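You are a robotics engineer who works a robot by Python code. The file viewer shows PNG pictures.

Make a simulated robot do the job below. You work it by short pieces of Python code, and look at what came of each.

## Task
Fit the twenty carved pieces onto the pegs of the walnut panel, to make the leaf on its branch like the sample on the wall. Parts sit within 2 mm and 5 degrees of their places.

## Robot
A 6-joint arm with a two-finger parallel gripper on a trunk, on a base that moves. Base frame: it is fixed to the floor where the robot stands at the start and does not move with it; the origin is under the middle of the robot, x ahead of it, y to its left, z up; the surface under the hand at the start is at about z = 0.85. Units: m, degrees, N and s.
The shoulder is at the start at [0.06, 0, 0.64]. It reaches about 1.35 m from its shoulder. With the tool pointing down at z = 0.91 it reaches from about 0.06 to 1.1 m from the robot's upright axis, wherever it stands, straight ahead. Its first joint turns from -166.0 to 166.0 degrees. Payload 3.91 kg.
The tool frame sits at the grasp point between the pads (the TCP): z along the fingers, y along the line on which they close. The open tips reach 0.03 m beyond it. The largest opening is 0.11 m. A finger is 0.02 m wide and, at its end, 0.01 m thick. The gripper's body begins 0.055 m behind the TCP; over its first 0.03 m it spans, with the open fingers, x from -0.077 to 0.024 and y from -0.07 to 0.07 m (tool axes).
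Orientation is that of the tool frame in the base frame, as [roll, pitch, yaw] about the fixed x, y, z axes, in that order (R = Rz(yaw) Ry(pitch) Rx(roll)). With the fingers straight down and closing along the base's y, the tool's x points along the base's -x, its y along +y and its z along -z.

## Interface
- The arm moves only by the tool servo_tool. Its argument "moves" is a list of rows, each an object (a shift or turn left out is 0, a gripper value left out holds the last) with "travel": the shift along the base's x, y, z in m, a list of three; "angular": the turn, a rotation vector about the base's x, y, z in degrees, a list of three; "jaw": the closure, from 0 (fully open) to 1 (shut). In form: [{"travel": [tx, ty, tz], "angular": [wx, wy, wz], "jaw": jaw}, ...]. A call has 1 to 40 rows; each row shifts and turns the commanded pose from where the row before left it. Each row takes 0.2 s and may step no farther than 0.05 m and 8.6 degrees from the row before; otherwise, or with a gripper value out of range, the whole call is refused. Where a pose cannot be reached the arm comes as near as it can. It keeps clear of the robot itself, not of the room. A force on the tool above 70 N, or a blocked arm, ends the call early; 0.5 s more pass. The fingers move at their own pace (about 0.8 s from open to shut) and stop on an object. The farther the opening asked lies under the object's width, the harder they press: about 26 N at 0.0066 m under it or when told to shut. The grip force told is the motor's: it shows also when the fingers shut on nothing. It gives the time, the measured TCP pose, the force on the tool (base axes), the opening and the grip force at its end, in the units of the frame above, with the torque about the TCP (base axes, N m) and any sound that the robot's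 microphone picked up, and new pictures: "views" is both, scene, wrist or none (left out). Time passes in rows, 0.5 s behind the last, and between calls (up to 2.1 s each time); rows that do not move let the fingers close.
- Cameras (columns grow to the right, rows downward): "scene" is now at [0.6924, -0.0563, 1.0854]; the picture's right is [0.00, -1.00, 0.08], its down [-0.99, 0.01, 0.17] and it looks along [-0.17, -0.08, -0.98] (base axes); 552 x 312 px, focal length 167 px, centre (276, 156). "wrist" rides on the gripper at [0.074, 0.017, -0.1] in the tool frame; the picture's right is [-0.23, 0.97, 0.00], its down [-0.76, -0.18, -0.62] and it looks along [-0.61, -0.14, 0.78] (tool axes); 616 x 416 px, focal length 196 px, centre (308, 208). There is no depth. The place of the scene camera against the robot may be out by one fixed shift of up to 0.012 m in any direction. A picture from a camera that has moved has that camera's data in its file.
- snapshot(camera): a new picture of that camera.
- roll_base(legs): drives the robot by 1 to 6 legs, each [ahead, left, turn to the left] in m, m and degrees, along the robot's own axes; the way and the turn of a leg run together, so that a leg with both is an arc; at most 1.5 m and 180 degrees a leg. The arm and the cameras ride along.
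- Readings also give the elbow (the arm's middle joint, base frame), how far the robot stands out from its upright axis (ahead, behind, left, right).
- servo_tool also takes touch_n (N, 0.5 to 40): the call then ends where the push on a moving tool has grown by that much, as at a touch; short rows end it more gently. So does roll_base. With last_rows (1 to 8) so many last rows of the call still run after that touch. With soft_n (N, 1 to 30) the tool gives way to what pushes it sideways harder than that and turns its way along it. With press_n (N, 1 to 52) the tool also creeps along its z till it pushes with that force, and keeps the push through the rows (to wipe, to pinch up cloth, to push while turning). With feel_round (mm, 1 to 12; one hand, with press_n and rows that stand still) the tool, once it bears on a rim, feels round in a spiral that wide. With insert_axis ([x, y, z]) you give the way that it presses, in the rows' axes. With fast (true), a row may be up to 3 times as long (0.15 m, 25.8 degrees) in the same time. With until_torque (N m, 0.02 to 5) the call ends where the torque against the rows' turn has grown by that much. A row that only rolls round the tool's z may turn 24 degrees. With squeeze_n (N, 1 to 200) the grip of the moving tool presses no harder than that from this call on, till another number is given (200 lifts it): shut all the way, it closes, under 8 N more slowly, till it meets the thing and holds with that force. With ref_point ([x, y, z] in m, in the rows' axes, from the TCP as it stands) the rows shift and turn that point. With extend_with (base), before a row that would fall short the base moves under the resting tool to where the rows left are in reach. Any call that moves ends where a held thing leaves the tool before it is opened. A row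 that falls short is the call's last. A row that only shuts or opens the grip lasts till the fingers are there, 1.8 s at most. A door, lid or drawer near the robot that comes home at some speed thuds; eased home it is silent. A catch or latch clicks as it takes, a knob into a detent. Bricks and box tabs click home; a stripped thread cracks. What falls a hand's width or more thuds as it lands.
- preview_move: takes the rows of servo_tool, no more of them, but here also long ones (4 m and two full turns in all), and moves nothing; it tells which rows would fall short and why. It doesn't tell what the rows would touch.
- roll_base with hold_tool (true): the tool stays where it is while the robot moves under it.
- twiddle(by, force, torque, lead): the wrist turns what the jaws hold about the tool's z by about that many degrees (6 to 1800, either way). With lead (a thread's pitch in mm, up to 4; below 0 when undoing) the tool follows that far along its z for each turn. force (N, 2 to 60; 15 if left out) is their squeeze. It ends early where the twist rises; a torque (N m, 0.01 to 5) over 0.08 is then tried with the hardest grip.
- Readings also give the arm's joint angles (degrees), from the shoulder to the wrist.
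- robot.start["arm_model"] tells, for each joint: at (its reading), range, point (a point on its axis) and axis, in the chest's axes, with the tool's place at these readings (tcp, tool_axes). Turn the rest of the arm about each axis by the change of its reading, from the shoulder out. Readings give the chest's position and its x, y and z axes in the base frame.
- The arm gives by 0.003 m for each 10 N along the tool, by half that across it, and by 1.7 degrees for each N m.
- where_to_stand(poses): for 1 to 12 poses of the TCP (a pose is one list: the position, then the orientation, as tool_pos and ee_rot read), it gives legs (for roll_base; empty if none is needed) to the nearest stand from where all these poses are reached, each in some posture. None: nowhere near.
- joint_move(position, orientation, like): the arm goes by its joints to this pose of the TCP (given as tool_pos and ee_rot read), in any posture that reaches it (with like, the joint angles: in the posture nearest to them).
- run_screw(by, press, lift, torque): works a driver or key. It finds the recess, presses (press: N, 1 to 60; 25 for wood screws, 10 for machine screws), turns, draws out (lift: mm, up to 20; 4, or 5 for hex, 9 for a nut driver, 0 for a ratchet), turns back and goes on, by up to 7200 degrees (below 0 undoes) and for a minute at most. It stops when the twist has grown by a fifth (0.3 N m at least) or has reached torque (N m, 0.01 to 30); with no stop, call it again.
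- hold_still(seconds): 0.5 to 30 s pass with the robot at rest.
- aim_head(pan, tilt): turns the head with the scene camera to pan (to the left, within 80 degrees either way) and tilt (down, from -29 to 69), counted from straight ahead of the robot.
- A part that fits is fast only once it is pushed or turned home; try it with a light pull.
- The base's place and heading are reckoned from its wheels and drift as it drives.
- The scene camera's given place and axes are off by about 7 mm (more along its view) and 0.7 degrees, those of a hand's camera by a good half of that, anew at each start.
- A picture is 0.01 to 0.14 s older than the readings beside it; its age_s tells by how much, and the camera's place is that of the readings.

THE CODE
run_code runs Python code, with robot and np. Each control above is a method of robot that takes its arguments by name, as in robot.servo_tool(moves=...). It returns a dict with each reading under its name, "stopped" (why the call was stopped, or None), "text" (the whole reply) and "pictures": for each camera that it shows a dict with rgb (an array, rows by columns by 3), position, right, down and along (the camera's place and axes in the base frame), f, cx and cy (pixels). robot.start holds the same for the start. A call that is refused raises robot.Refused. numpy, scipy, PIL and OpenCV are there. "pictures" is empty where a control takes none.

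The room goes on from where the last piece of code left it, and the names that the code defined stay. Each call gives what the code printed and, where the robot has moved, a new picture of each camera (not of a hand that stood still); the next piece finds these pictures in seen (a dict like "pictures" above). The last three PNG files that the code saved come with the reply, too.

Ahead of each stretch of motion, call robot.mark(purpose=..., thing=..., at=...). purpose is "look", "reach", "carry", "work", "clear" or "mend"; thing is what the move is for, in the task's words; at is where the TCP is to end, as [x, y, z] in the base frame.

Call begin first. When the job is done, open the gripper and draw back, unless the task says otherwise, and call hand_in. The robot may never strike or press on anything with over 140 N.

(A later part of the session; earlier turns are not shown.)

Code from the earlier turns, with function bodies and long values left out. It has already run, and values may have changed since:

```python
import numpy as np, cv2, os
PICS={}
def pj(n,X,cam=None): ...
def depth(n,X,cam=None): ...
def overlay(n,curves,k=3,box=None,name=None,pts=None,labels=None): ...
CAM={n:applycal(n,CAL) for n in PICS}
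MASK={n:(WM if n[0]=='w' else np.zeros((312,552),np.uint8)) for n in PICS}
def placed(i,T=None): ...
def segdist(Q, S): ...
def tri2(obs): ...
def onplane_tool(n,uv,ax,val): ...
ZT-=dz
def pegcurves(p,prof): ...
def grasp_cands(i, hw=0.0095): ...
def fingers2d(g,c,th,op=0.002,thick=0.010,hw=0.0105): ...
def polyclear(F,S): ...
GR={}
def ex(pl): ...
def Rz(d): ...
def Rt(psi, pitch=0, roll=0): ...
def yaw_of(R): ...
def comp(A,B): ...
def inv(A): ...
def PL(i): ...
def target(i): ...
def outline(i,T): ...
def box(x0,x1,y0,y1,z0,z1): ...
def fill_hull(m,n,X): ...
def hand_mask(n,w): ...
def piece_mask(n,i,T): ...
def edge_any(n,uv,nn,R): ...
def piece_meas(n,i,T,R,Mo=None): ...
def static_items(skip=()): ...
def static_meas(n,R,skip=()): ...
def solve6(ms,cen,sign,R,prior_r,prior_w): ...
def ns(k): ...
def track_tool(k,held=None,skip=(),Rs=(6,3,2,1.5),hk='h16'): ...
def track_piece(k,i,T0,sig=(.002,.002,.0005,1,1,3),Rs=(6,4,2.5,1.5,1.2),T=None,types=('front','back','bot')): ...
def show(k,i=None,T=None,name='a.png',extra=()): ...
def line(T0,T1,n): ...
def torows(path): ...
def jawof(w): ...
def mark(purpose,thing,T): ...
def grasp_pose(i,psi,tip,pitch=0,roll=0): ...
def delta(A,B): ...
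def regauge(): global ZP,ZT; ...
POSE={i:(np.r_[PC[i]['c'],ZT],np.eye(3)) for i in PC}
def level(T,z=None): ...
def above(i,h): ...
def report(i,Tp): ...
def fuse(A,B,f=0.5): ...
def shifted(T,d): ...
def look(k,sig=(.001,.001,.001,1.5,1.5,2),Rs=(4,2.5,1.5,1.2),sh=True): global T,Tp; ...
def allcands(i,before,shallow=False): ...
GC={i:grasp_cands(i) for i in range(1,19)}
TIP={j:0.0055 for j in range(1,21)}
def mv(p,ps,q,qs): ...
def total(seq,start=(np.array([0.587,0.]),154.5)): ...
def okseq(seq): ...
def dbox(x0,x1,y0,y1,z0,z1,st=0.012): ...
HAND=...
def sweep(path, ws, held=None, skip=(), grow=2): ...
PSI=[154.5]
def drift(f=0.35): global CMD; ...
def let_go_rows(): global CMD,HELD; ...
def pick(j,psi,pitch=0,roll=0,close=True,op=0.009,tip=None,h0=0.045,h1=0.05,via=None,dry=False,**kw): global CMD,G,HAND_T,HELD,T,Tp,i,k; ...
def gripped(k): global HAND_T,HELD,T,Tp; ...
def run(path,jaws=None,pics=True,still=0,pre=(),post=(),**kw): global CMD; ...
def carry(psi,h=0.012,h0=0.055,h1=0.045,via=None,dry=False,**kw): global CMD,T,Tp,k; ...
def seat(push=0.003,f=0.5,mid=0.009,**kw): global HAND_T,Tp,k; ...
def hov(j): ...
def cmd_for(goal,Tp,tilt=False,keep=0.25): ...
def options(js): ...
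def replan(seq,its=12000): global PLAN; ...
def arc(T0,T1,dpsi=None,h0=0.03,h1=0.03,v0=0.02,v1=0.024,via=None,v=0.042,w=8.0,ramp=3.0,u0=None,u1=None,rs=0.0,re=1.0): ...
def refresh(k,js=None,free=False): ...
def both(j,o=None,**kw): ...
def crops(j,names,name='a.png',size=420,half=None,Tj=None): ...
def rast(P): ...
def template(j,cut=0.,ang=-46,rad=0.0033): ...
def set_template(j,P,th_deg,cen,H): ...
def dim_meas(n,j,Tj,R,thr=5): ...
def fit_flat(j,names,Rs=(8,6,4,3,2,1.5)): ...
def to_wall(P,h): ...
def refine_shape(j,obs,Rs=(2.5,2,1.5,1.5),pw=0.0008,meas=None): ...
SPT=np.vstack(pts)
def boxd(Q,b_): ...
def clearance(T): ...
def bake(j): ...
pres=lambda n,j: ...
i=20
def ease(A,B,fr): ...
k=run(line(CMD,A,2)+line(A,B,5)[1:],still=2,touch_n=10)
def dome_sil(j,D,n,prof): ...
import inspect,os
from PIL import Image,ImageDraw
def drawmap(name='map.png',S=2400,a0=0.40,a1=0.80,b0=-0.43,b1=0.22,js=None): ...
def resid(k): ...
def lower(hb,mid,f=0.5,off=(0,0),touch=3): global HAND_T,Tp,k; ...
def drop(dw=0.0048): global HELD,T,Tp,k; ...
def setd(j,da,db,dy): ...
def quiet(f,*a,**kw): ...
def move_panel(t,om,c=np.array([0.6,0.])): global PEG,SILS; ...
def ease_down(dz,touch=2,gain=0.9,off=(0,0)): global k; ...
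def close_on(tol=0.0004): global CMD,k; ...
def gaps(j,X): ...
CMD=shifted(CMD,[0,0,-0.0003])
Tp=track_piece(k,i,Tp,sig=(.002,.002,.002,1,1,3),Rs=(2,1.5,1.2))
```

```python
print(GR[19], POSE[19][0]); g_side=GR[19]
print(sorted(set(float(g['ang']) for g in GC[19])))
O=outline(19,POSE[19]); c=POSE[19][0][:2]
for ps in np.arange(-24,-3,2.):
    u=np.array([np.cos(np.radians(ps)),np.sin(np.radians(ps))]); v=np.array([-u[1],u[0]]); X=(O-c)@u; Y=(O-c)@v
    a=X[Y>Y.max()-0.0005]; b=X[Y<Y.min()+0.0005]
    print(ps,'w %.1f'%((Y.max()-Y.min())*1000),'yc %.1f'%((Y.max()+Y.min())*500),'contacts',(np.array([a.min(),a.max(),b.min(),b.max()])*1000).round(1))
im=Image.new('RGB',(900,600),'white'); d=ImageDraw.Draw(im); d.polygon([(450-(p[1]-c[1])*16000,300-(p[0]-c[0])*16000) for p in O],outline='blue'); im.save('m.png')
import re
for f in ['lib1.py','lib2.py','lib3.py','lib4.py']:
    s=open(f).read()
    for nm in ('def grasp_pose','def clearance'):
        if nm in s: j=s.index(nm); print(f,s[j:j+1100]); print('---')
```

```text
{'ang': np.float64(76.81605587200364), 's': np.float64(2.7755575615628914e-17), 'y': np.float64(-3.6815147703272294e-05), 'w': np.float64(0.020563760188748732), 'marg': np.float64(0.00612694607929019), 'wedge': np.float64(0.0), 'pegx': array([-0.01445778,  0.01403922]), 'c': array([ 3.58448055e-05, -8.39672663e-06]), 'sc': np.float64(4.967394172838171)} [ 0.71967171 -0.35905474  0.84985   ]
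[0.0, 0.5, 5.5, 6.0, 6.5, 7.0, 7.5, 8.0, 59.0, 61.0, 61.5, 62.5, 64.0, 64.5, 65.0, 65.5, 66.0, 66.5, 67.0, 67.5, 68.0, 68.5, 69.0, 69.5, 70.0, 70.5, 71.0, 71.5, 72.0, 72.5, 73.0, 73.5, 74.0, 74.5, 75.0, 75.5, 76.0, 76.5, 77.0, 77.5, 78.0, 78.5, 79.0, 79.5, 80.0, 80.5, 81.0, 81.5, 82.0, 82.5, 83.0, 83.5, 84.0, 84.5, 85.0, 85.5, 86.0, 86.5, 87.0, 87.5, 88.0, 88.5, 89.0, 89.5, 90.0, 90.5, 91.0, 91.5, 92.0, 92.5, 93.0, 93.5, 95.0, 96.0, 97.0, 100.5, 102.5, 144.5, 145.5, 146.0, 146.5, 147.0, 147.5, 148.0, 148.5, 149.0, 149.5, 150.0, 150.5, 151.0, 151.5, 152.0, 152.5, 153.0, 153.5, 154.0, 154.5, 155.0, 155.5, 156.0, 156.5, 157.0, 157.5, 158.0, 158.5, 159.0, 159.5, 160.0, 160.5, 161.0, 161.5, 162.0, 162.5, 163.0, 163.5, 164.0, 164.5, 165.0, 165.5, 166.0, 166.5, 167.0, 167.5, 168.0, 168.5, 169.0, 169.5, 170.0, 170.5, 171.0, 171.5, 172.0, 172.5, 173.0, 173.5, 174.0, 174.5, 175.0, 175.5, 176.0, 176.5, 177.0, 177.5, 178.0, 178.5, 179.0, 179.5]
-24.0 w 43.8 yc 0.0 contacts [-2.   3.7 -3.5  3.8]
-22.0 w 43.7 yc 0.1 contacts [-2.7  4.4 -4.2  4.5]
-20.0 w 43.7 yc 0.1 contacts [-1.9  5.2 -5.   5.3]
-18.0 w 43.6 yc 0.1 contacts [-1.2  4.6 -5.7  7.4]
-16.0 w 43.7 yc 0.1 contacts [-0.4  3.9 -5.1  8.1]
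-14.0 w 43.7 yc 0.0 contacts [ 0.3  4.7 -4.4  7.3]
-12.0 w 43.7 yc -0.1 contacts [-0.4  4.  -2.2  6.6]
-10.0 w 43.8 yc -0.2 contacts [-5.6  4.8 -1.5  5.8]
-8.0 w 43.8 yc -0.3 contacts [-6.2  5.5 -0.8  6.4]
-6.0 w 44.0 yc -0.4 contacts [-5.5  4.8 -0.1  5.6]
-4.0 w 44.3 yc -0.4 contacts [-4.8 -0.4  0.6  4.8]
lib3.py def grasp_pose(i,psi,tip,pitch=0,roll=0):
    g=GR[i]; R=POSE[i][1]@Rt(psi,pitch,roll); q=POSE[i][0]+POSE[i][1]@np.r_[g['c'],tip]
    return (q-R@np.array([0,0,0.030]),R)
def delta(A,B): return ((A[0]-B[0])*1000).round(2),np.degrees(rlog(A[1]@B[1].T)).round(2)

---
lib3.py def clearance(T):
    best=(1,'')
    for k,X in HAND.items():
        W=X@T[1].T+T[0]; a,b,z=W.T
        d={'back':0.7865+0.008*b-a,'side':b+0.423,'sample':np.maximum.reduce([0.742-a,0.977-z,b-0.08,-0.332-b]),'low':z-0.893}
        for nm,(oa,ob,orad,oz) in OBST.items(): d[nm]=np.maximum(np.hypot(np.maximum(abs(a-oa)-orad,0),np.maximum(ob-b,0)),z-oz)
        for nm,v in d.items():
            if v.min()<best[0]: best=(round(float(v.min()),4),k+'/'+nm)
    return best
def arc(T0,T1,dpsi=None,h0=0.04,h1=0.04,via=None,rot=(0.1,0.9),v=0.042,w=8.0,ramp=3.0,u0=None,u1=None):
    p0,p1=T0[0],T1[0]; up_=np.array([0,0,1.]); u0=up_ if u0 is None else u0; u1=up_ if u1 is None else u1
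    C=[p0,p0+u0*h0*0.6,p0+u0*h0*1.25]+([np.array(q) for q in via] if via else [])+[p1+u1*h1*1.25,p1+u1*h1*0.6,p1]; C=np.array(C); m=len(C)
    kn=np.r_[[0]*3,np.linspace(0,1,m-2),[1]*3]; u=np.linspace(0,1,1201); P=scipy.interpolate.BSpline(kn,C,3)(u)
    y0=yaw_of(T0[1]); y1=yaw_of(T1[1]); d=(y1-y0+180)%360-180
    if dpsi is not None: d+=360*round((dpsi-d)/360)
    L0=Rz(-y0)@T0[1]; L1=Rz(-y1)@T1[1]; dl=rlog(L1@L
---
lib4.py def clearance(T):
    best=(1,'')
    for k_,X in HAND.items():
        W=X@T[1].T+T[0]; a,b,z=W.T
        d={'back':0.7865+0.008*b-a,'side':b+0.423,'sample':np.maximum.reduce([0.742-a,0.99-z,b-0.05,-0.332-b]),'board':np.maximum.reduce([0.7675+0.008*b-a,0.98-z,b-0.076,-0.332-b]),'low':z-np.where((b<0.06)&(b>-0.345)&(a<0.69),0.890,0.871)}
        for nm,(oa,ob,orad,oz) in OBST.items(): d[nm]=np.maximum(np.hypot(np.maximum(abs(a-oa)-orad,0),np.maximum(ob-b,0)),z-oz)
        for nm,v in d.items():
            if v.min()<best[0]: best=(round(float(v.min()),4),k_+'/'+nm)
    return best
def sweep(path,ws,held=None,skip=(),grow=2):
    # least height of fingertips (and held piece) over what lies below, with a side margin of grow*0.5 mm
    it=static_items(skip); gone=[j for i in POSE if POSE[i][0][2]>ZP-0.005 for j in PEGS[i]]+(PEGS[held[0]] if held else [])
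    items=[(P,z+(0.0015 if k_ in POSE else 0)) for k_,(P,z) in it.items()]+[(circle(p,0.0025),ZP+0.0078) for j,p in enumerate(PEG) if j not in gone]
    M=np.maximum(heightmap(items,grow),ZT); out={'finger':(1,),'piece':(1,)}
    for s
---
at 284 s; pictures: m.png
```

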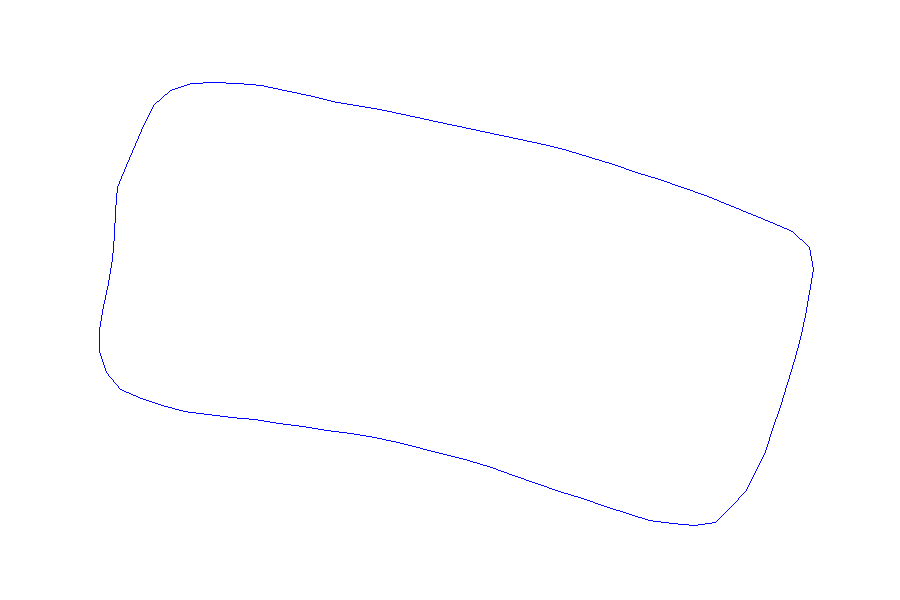

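```python
def cl_all(T_):
    out={}
    for k_,X in HAND.items():
        W=X@T_[1].T+T_[0]; a,b,z=W.T
        d={'back':0.7865+0.008*b-a,'side':b+0.423,'sample':np.maximum.reduce([0.742-a,0.99-z,b-0.05,-0.332-b]),'board':np.maximum.reduce([0.7675+0.008*b-a,0.98-z,b-0.076,-0.332-b]),'low':z-np.where((b<0.06)&(b>-0.345)&(a<0.69),0.890,0.871)}
        for nm,v in d.items():
            if v.min()<0.022: out[k_+'/'+nm]=round(float(v.min())*1000,1)
    return out
print({a:(v.min(0),v.max(0)) for a,v in HAND.items()})
for ps in (-20,-17,-14):
    for pitch in (20,25,30,35,40):
        GR[19]={'ang':ps+180,'c':np.zeros(2),'w':0.0436}
        G_=grasp_pose(19,ps,0.003+0.01*np.sin(np.radians(pitch)),pitch); print(ps,pitch,cl_all(G_),cl_all(shifted(G_,[0,0,0.03])))
Image.fromarray(PICS['w93']['rgb']).resize((1848,1248),Image.LANCZOS).save('m.png'); Image.fromarray(PICS['s62']['rgb']).resize((1656,936),Image.LANCZOS).save('m2.png'); Image.fromarray(PICS['w62']['rgb']).resize((1848,1248),Image.LANCZOS).save('m3.png')
```

```text
{'head': (array([-0.109, -0.034, -0.145]), array([-0.00351924,  0.034     , -0.01313913])), 'body': (array([-0.035, -0.056, -0.15 ]), array([ 0.035,  0.056, -0.055])), 'cam': (array([ 0.05 , -0.012, -0.13 ]), array([ 0.097,  0.042, -0.08 ])), 'wrist': (array([-0.06, -0.06, -0.28]), array([ 0.06,  0.06, -0.16]))}
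-20 20 {'head/back': -3.6, 'head/side': 11.6, 'head/sample': -0.5, 'head/board': 5.4, 'body/side': 13.5, 'body/sample': 12.7} {'head/back': -3.6, 'head/side': 11.6, 'head/sample': -0.5, 'head/board': 5.4, 'body/side': 13.5, 'body/sample': 9.2}
-20 25 {'head/back': 9.0, 'head/side': 16.2, 'head/sample': -0.7, 'head/board': 6.0, 'body/side': 16.2, 'body/sample': 19.0} {'head/back': 9.0, 'head/side': 16.2, 'head/sample': -0.7, 'head/board': 5.4, 'body/side': 16.2, 'body/sample': 16.5}
-20 30 {'head/back': 22.0, 'head/side': 20.9, 'head/sample': 1.5, 'head/board': 6.2, 'body/side': 18.7, 'cam/low': 14.6} {'head/back': 22.0, 'head/side': 20.9, 'head/sample': 1.5, 'head/board': 6.2, 'body/side': 18.7}
-20 35 {'head/sample': -0.1, 'head/board': 12.4, 'body/side': 21.3, 'cam/low': 3.1} {'head/sample': -0.7, 'head/board': 9.7, 'body/side': 21.3}
-20 40 {'head/sample': 1.9, 'head/board': 20.2, 'body/low': 19.0, 'cam/low': -8.8} {'head/sample': -0.7, 'head/board': 16.5, 'cam/low': 21.2}
-17 20 {'head/back': -2.8, 'head/side': 14.0, 'head/sample': -1.1, 'head/board': 4.3, 'body/side': 12.3, 'body/sample': 13.7} {'head/back': -2.8, 'head/side': 14.0, 'head/sample': -1.1, 'head/board': 4.3, 'body/side': 12.3, 'body/sample': 12.1}
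-17 25 {'head/back': 10.0, 'head/side': 17.9, 'head/sample': -1.3, 'head/board': 4.2, 'body/side': 14.5} {'head/back': 10.0, 'head/side': 17.9, 'head/sample': -1.3, 'head/board': 4.2, 'body/side': 14.5, 'body/sample': 19.5}
-17 30 {'head/side': 21.9, 'head/sample': 0.7, 'head/board': 4.1, 'body/side': 16.7, 'cam/low': 14.6} {'head/side': 21.9, 'head/sample': 0.7, 'head/board': 4.1, 'body/side': 16.7}
-17 35 {'head/sample': -1.0, 'head/board': 13.8, 'body/side': 18.9, 'cam/low': 3.1} {'head/sample': -1.0, 'head/board': 10.9, 'body/side': 18.9}
-17 40 {'head/sample': 2.6, 'head/board': 21.7, 'body/side': 21.0, 'body/low': 19.0, 'cam/low': -8.8} {'head/sample': -1.2, 'head/board': 17.6, 'body/side': 21.0, 'cam/low': 21.2}
-14 20 {'head/back': -1.9, 'head/side': 16.5, 'head/sample': -1.8, 'head/board': 2.7, 'body/side': 11.2, 'body/sample': 15.0, 'wrist/side': 19.9} {'head/back': -1.9, 'head/side': 16.5, 'head/sample': -1.8, 'head/board': 2.7, 'body/side': 11.2, 'body/sample': 15.0, 'wrist/side': 19.9}
-14 25 {'head/back': 11.1, 'head/side': 19.8, 'head/sample': -0.7, 'head/board': 2.8, 'body/side': 13.0} {'head/back': 11.1, 'head/side': 19.8, 'head/sample': -1.2, 'head/board': 2.8, 'body/side': 13.0}
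-14 30 {'head/sample': -0.8, 'head/board': 5.4, 'body/side': 14.9, 'cam/low': 14.6} {'head/sample': -0.8, 'head/board': 5.4, 'body/side': 14.9}
-14 35 {'head/sample': -1.5, 'head/board': 15.2, 'body/side': 16.6, 'cam/low': 3.1} {'head/sample': -1.5, 'head/board': 12.3, 'body/side': 16.6}
-14 40 {'head/sample': 4.1, 'body/side': 18.4, 'body/low': 19.0, 'cam/low': -8.8} {'head/sample': 0.3, 'head/board': 17.6, 'body/side': 18.4, 'cam/low': 21.2}
at 284 s; pictures: m.png, m2.png, m3.png
```

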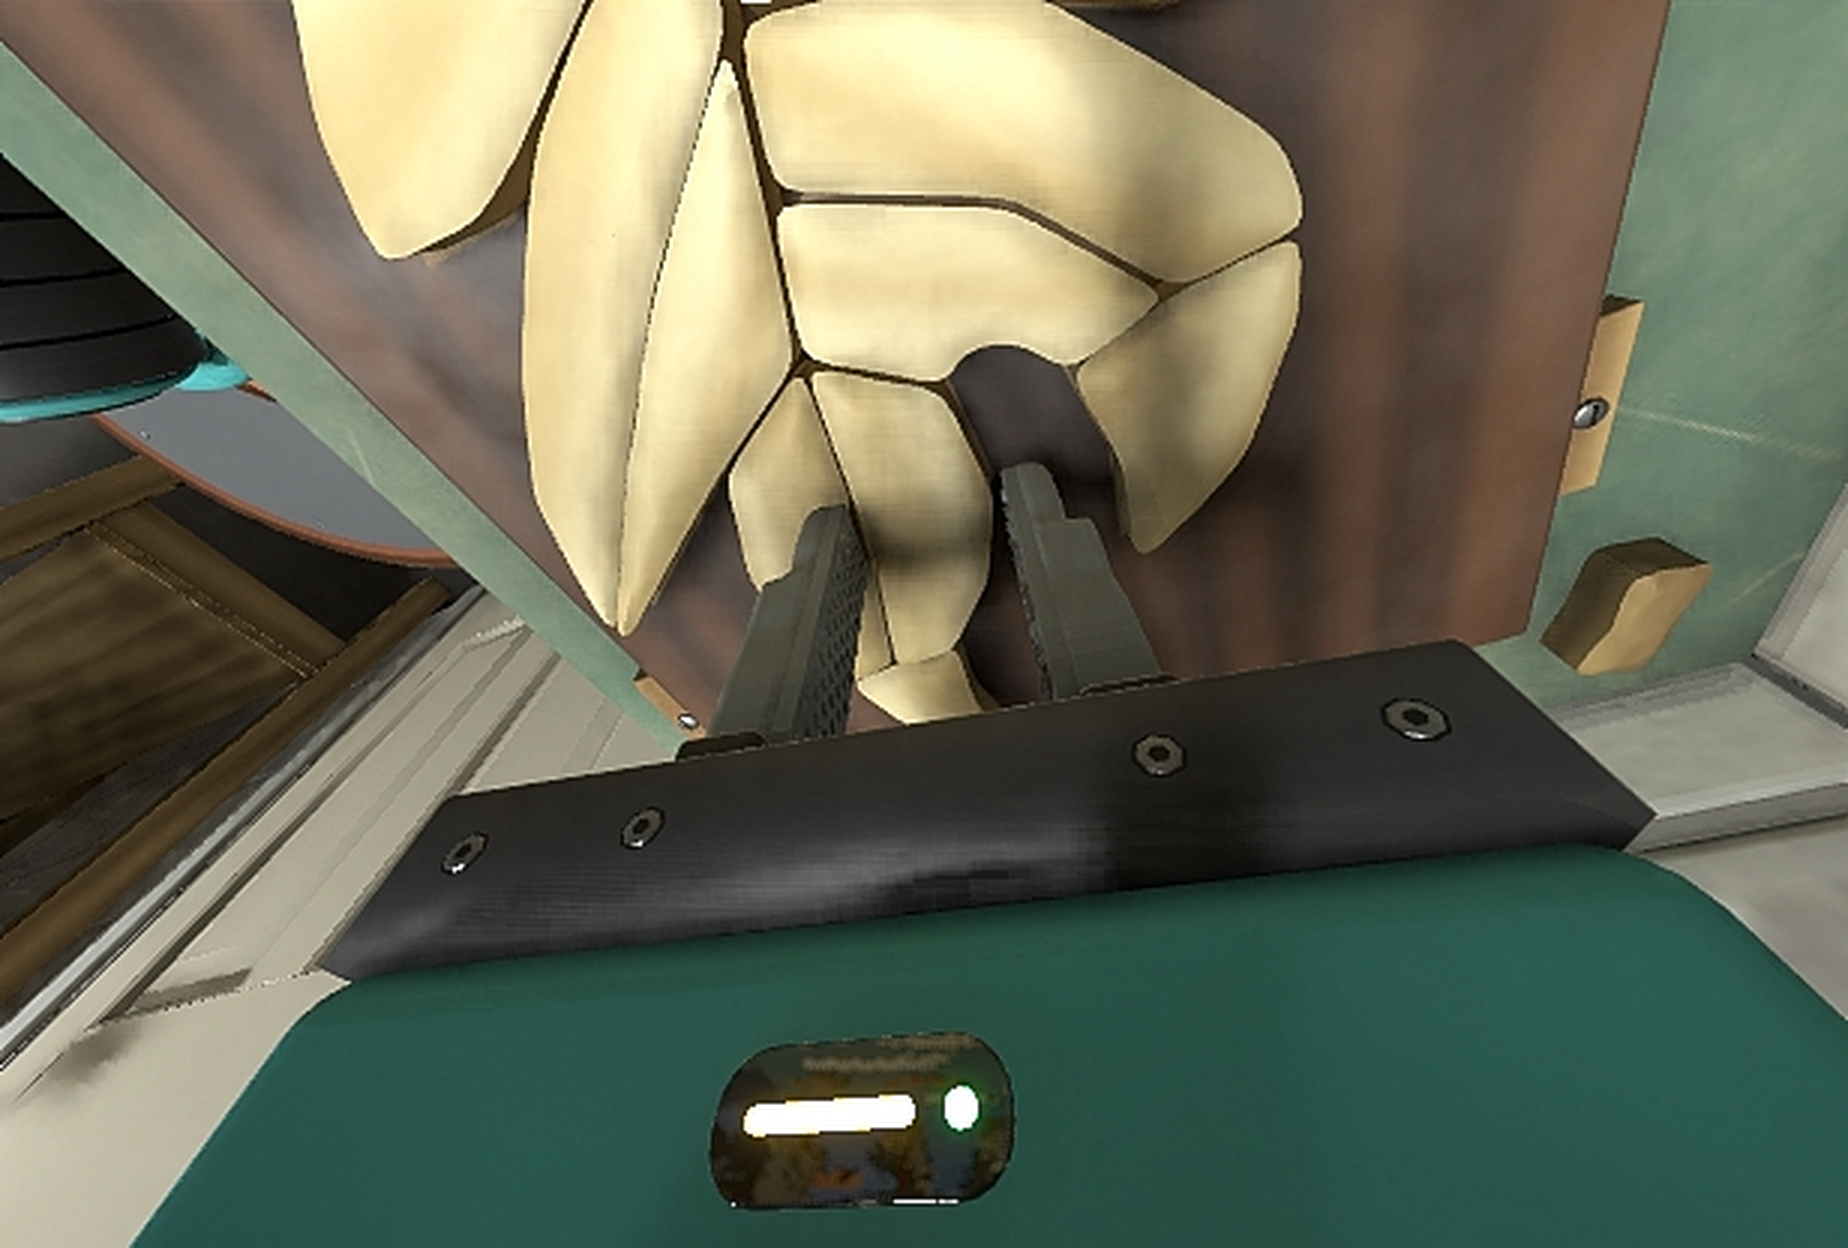

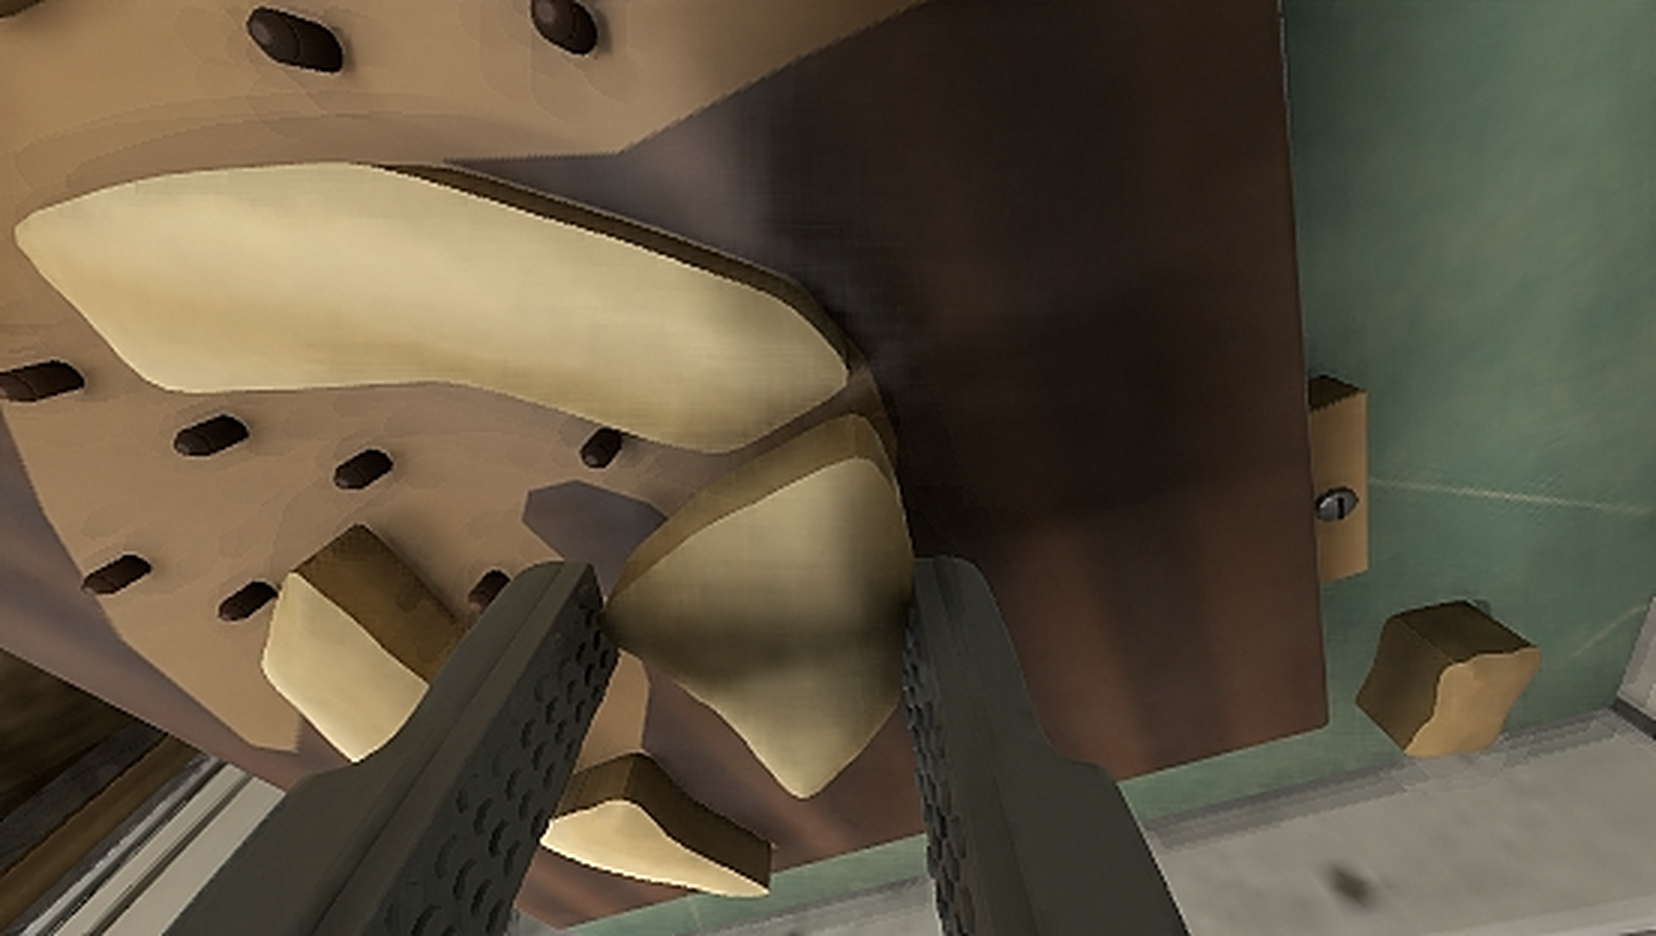

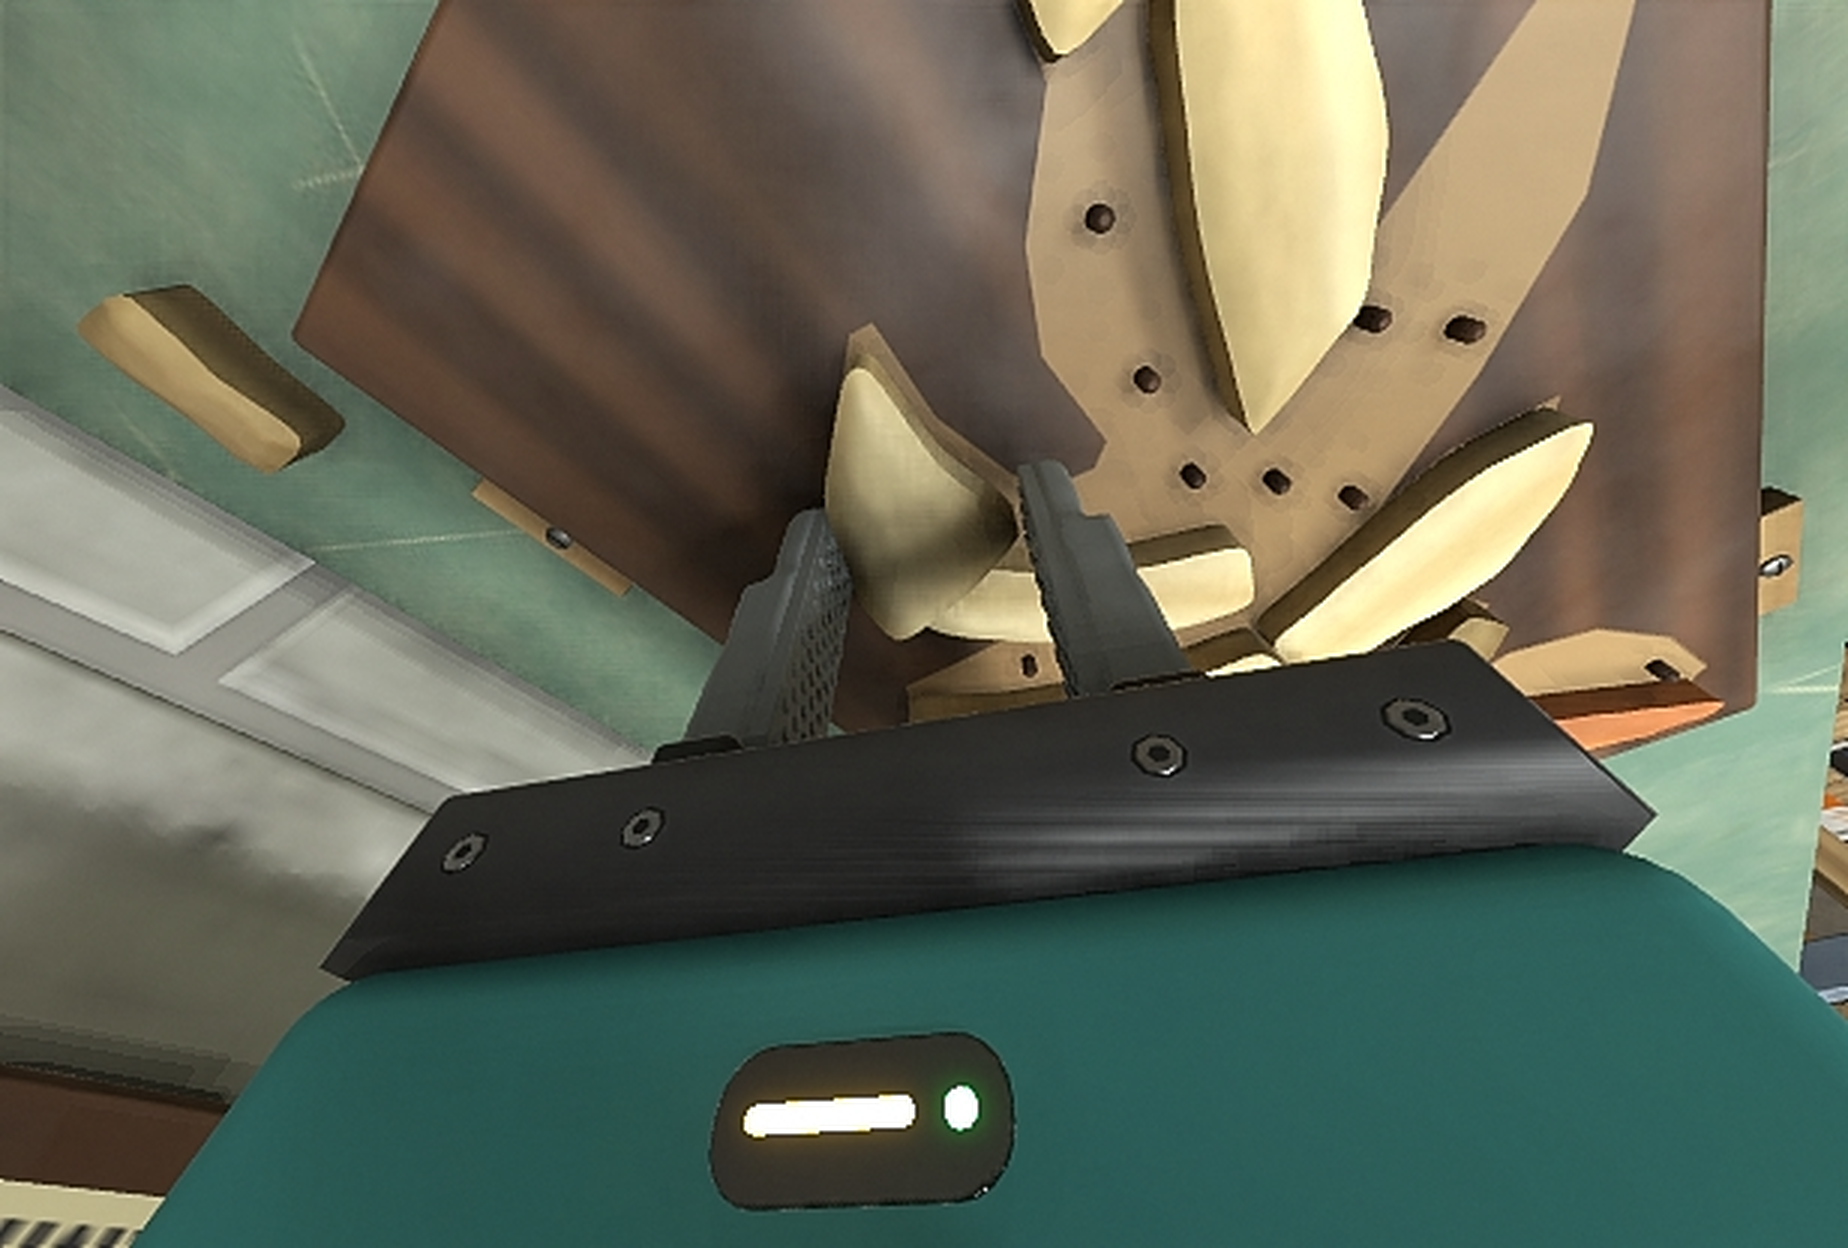

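```python
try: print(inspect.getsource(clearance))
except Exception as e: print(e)
print(type(SPT), np.array(SPT).shape if not isinstance(SPT,dict) else SPT.keys())
S_=np.array(SPT); print(S_.min(0),S_.max(0))
# which stored pictures see the side wall near the corner / the sample's right end?
for nm,X in (('side',np.array([0.68,-0.4235,0.95])),('corner',np.array([0.783,-0.4235,0.95])),('sampleR',np.array([0.767,-0.332,0.99]))):
    out=[]
    for n in PICS:
        if n not in CAM: continue
        if depth(n,X)>0.02:
            uv=pj(n,X[None])[0]; H_,W_=PICS[n]['rgb'].shape[:2]
            if 5<uv[0]<W_-5 and 5<uv[1]<H_-5 and (n not in MASK or not MASK[n][int(uv[1]),int(uv[0])]): out.append((n,uv.round().astype(int).tolist(),round(float(np.linalg.norm(X-CAM[n][0])),2)))
    print(nm,out)
```

```text
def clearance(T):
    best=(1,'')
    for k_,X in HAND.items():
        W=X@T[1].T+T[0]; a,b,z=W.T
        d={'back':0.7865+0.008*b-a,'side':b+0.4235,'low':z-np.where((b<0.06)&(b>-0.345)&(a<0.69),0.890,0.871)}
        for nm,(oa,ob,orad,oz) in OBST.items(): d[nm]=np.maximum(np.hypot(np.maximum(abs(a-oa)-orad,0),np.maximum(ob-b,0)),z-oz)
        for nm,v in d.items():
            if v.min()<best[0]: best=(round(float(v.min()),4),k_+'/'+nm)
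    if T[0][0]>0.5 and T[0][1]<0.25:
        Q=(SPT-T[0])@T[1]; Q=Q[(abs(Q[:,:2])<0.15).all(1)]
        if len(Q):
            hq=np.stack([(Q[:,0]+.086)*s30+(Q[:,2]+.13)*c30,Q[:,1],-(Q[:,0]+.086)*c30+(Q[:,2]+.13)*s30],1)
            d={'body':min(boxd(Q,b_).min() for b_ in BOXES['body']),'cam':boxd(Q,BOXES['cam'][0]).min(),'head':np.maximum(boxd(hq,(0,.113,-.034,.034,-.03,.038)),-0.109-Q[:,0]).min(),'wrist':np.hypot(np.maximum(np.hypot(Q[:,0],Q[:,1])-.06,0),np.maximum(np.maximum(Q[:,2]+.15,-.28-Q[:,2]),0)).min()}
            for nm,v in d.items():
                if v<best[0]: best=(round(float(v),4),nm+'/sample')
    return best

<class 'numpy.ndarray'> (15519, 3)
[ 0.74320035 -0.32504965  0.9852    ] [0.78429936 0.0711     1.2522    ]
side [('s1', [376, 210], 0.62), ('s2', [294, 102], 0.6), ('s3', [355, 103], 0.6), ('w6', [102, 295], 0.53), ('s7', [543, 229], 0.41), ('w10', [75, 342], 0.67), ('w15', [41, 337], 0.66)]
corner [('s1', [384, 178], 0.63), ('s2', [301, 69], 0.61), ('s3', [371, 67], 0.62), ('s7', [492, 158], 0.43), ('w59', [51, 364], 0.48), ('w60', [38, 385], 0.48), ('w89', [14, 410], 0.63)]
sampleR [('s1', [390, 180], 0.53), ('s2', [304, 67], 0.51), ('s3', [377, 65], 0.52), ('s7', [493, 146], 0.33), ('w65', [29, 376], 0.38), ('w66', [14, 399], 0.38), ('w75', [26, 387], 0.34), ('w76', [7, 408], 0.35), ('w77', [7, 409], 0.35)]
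at 284 s; pictures: none, as the robot has not moved
```

```python
for ps in (-20,-17,-14):
    for pitch in (24,26,28,30,32):
        GR[19]={'ang':ps+180,'c':np.zeros(2),'w':0.0436}
        G_=grasp_pose(19,ps,0.003+0.01*np.sin(np.radians(pitch)),pitch); print(ps,pitch,clearance(G_),clearance(shifted(G_,[0,0,0.025])))
def ov(n,box_,kk=5):
    cv=[]
    for z,col in ((ZT,'red'),(0.90,'yellow'),(0.95,'cyan'),(1.0,'lime'),(1.05,'magenta')):
        L=np.array([[a,-0.4235,z] for a in np.linspace(0.55,0.783,12)]+[[0.7865+0.008*b,b,z] for b in np.linspace(-0.4235,-0.2,12)]); L=L[depth(n,L)>0.02]
        if len(L)>1: cv.append((L,col,False))
    return overlay(n,cv,k=kk,box=box_)
ov('s7',(380,40,552,312),5).save('m.png'); ov('s2',(220,0,380,160),7).save('m2.png'); ov('w93',(440,120,616,330),6).save('m3.png')
```

```text
-20 24 (0.0065, 'head/back') (0.0065, 'head/back')
-20 26 (0.0116, 'head/back') (0.0116, 'head/back')
-20 28 (0.0129, 'head/sample') (0.0129, 'head/sample')
-20 30 (0.0129, 'head/sample') (0.0129, 'head/sample')
-20 32 (0.01, 'cam/low') (0.0129, 'head/sample')
-17 24 (0.0074, 'head/back') (0.0074, 'head/back')
-17 26 (0.0113, 'head/sample') (0.0113, 'head/sample')
-17 28 (0.0113, 'head/sample') (0.0113, 'head/sample')
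-17 30 (0.0113, 'head/sample') (0.0113, 'head/sample')
-17 32 (0.01, 'cam/low') (0.0116, 'head/sample')
-14 24 (0.0084, 'head/back') (0.0084, 'head/back')
-14 26 (0.0096, 'head/sample') (0.0096, 'head/sample')
-14 28 (0.0096, 'head/sample') (0.0096, 'head/sample')
-14 30 (0.0097, 'head/sample') (0.0097, 'head/sample')
-14 32 (0.01, 'cam/low') (0.0108, 'head/sample')
at 284 s; pictures: m.png, m2.png, m3.png
```

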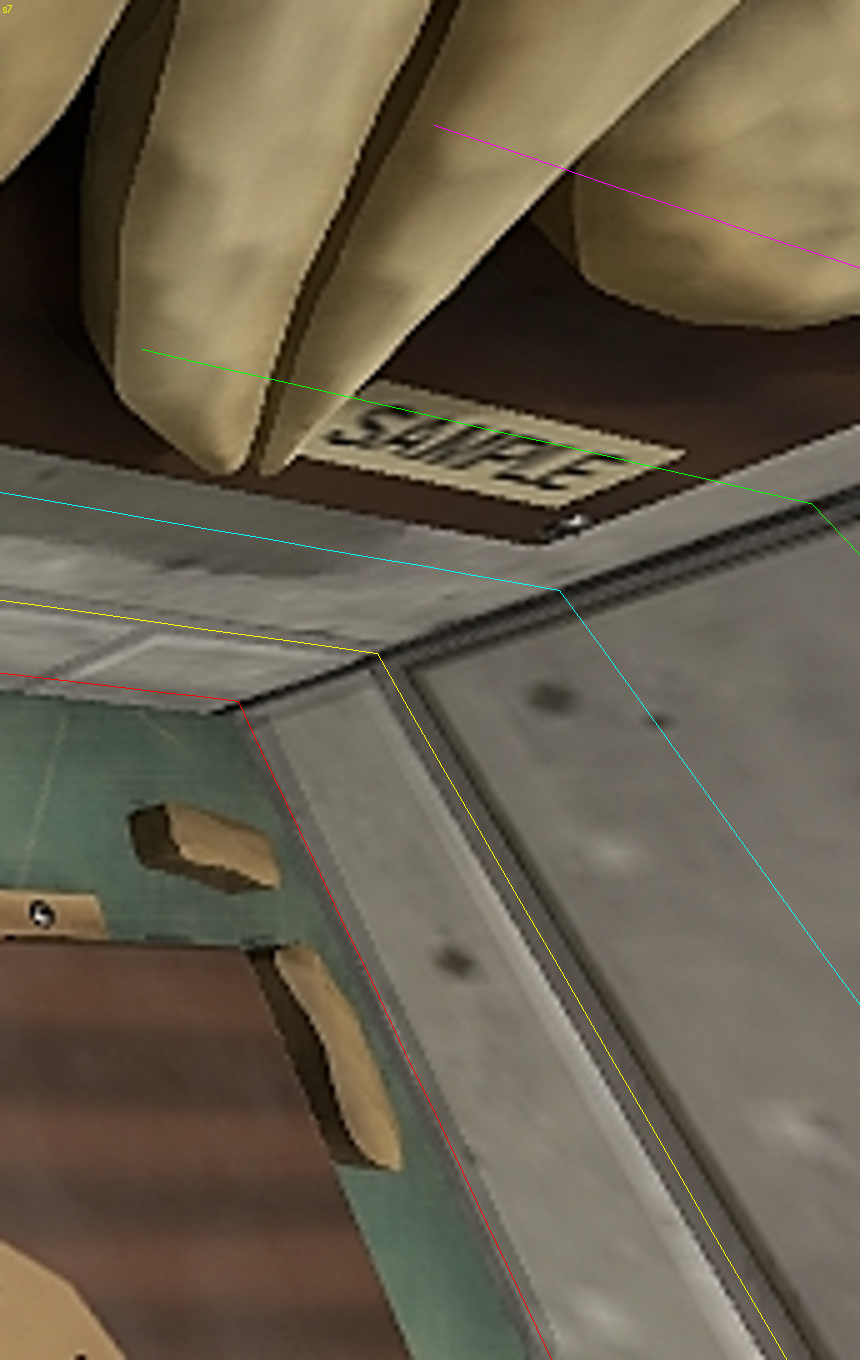

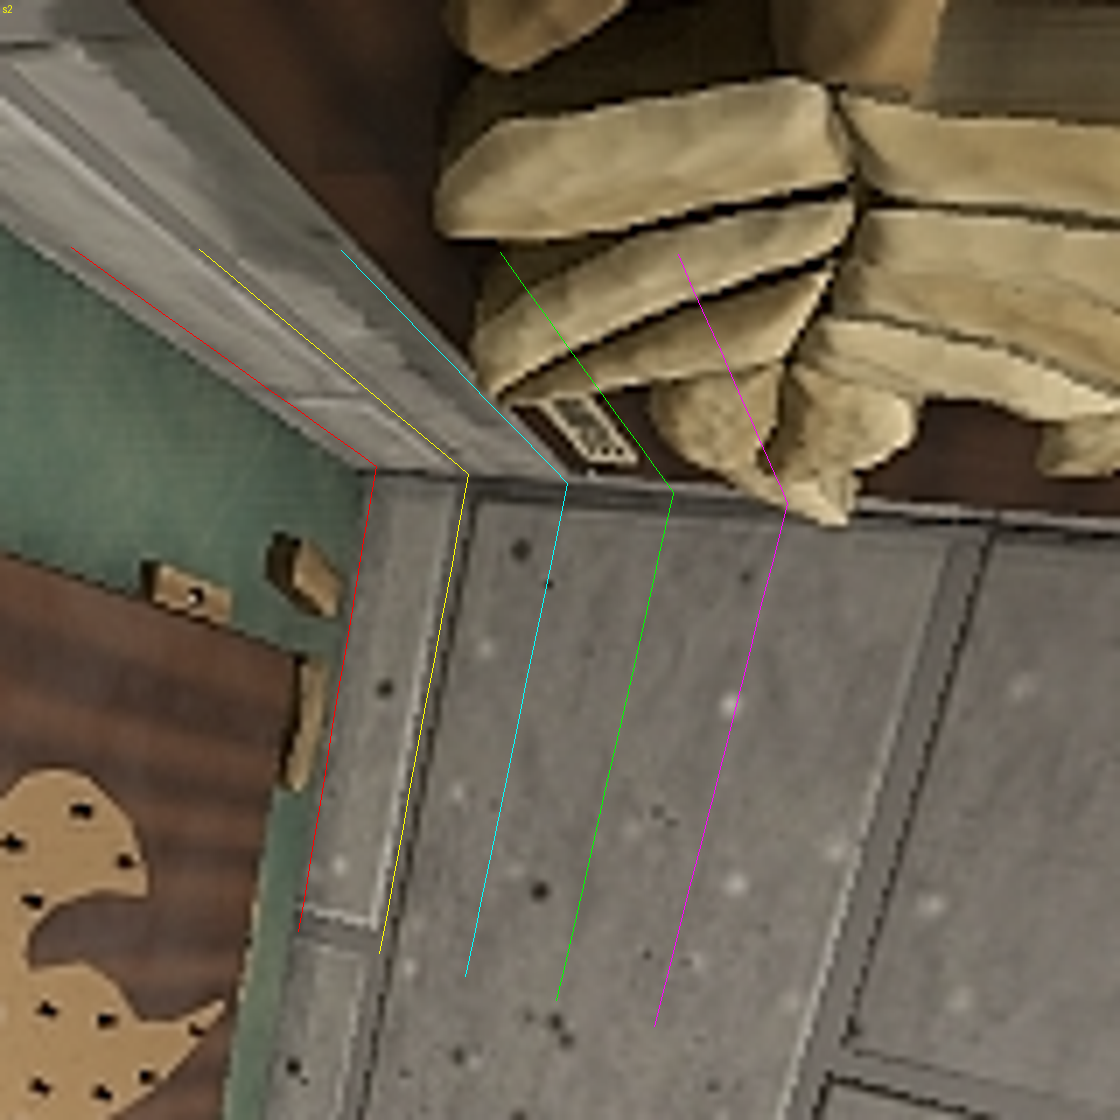

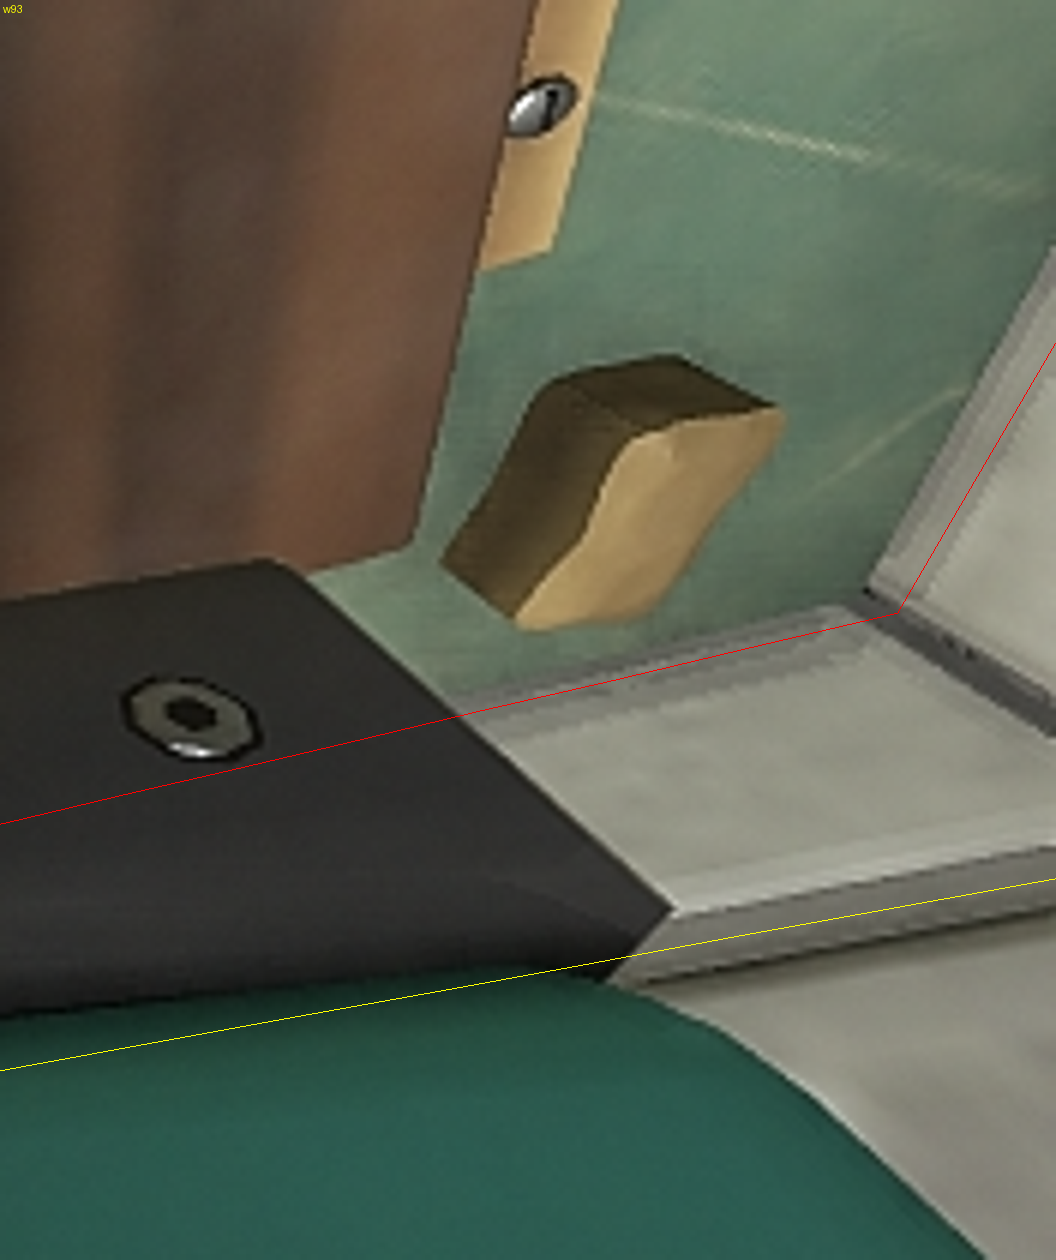

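```python
GR[19]={'ang':162.,'c':np.zeros(2),'w':0.0436}; TIP[19]=0.0085
drift()
G_=grasp_pose(19,-18,TIP[19],28); print(G_[0],clearance(G_))
def dense(p,n=3): return [X for A,B in zip(p[:-1],p[1:]) for X in line(A,B,n)[:-1]]+[p[-1]]
res=[]
for u1 in ((-0.45,0,0.89),(-0.6,0,0.8),(-0.45,0.07,0.89)):
    for via in (None,[(0.60,-0.30,0.95)],[(0.60,-0.335,0.95)],[(0.62,-0.345,0.945)]):
        for re in (0.7,0.85):
            p=arc(CMD,G_,dpsi=-18-PSI[0],h0=0.02,h1=0.025,v0=0.015,via=via,u1=u1,re=re); cl=min(clearance(X) for X in dense(p,2))
            res.append((cl[0],len(p)-1,u1,via,re,cl[1]))
for r_ in sorted(res,key=lambda x:(-round(x[0],3),x[1]))[:10]: print(r_)
```

```text
[ 0.70627689 -0.3547025   0.88483843] (0.0119, 'head/sample')
(0.0119, 17, (-0.45, 0, 0.89), None, 0.85, 'head/sample')
(0.0119, 17, (-0.45, 0, 0.89), [(0.6, -0.3, 0.95)], 0.85, 'head/sample')
(0.0119, 17, (-0.45, 0, 0.89), [(0.6, -0.335, 0.95)], 0.85, 'head/sample')
(0.0119, 17, (-0.45, 0, 0.89), [(0.62, -0.345, 0.945)], 0.85, 'head/sample')
(0.0119, 17, (-0.6, 0, 0.8), None, 0.85, 'head/sample')
(0.0119, 17, (-0.6, 0, 0.8), [(0.6, -0.3, 0.95)], 0.85, 'head/sample')
(0.0119, 17, (-0.6, 0, 0.8), [(0.6, -0.335, 0.95)], 0.85, 'head/sample')
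(0.0119, 17, (-0.6, 0, 0.8), [(0.62, -0.345, 0.945)], 0.85, 'head/sample')
(0.0119, 17, (-0.45, 0.07, 0.89), None, 0.85, 'head/sample')
(0.0119, 17, (-0.45, 0.07, 0.89), [(0.6, -0.3, 0.95)], 0.85, 'head/sample')
at 284 s; pictures: none, as the robot has not moved
```

```python
kw=dict(close=False,op=0.010,h0=0.02,h1=0.025,v0=0.015,via=[(0.60,-0.31,0.95)],u1=(-0.45,0,0.89),re=0.8)
p=pick(19,-18,28,dry=True,**kw)
for X in p: print((X[0]*1000).round(0),round(yaw_of(X[1]),1),clearance(X))
if min(clearance(X)[0] for X in dense(p))>0.011: pick(19,-18,28,**kw)
```

```text
sweep {'finger': (0.0038, 15), 'piece': (1,)} rows 17 (0.0119, 'head/sample')
every row is in reach
[ 536. -223.  915.] -101.9 (0.0378, 'head/low')
[ 536. -223.  926.] -101.9 (0.0484, 'head/low')
[ 537. -224.  943.] -97.0 (0.0677, 'head/low')
[ 545. -235.  951.] -89.6 (0.0779, 'head/low')
[ 555. -248.  952.] -82.1 (0.0747, 'head/side')
[ 565. -261.  952.] -74.7 (0.0646, 'head/side')
[ 575. -274.  951.] -67.2 (0.0561, 'head/side')
[ 586. -286.  950.] -59.8 (0.0492, 'head/side')
[ 598. -298.  949.] -52.3 (0.0438, 'head/side')
[ 610. -309.  947.] -44.9 (0.0398, 'head/side')
[ 623. -319.  945.] -37.4 (0.0371, 'head/side')
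[ 636. -328.  942.] -30.0 (0.0353, 'head/side')
[ 650. -337.  939.] -22.5 (0.0341, 'head/side')
[ 670. -347.  933.] -18.0 (0.0243, 'body/side')
[ 689. -354.  918.] -18.0 (0.0173, 'body/side')
[ 698. -355.  901.] -18.0 (0.0145, 'head/sample')
[ 704. -355.  890.] -18.0 (0.0127, 'head/sample')
[ 706. -355.  885.] -18.0 (0.0119, 'head/sample')
sweep {'finger': (0.0038, 15), 'piece': (1,)} rows 17 (0.0119, 'head/sample')
== t 288.1 rows 18 pic 94 (0.0119, 'head/sample') F [ 0.4 -0.   0. ] M [-0.04 -0.01 -0.01] w 0.0539 0.1 J6 -19.8 out 0.060 yaw 137.3 []
tool [ 706.25 -353.83  885.93] -read [0.51 0.58 0.63] [ 0.02 -0.01  0.02] sd [0.06 0.07 0.07] n 167 mad 0.38
   arm err [-0.03  0.87  1.09] [ 0.27 -0.09 -0.14]
at 288 s; pictures: scene, wrist, a.png
```

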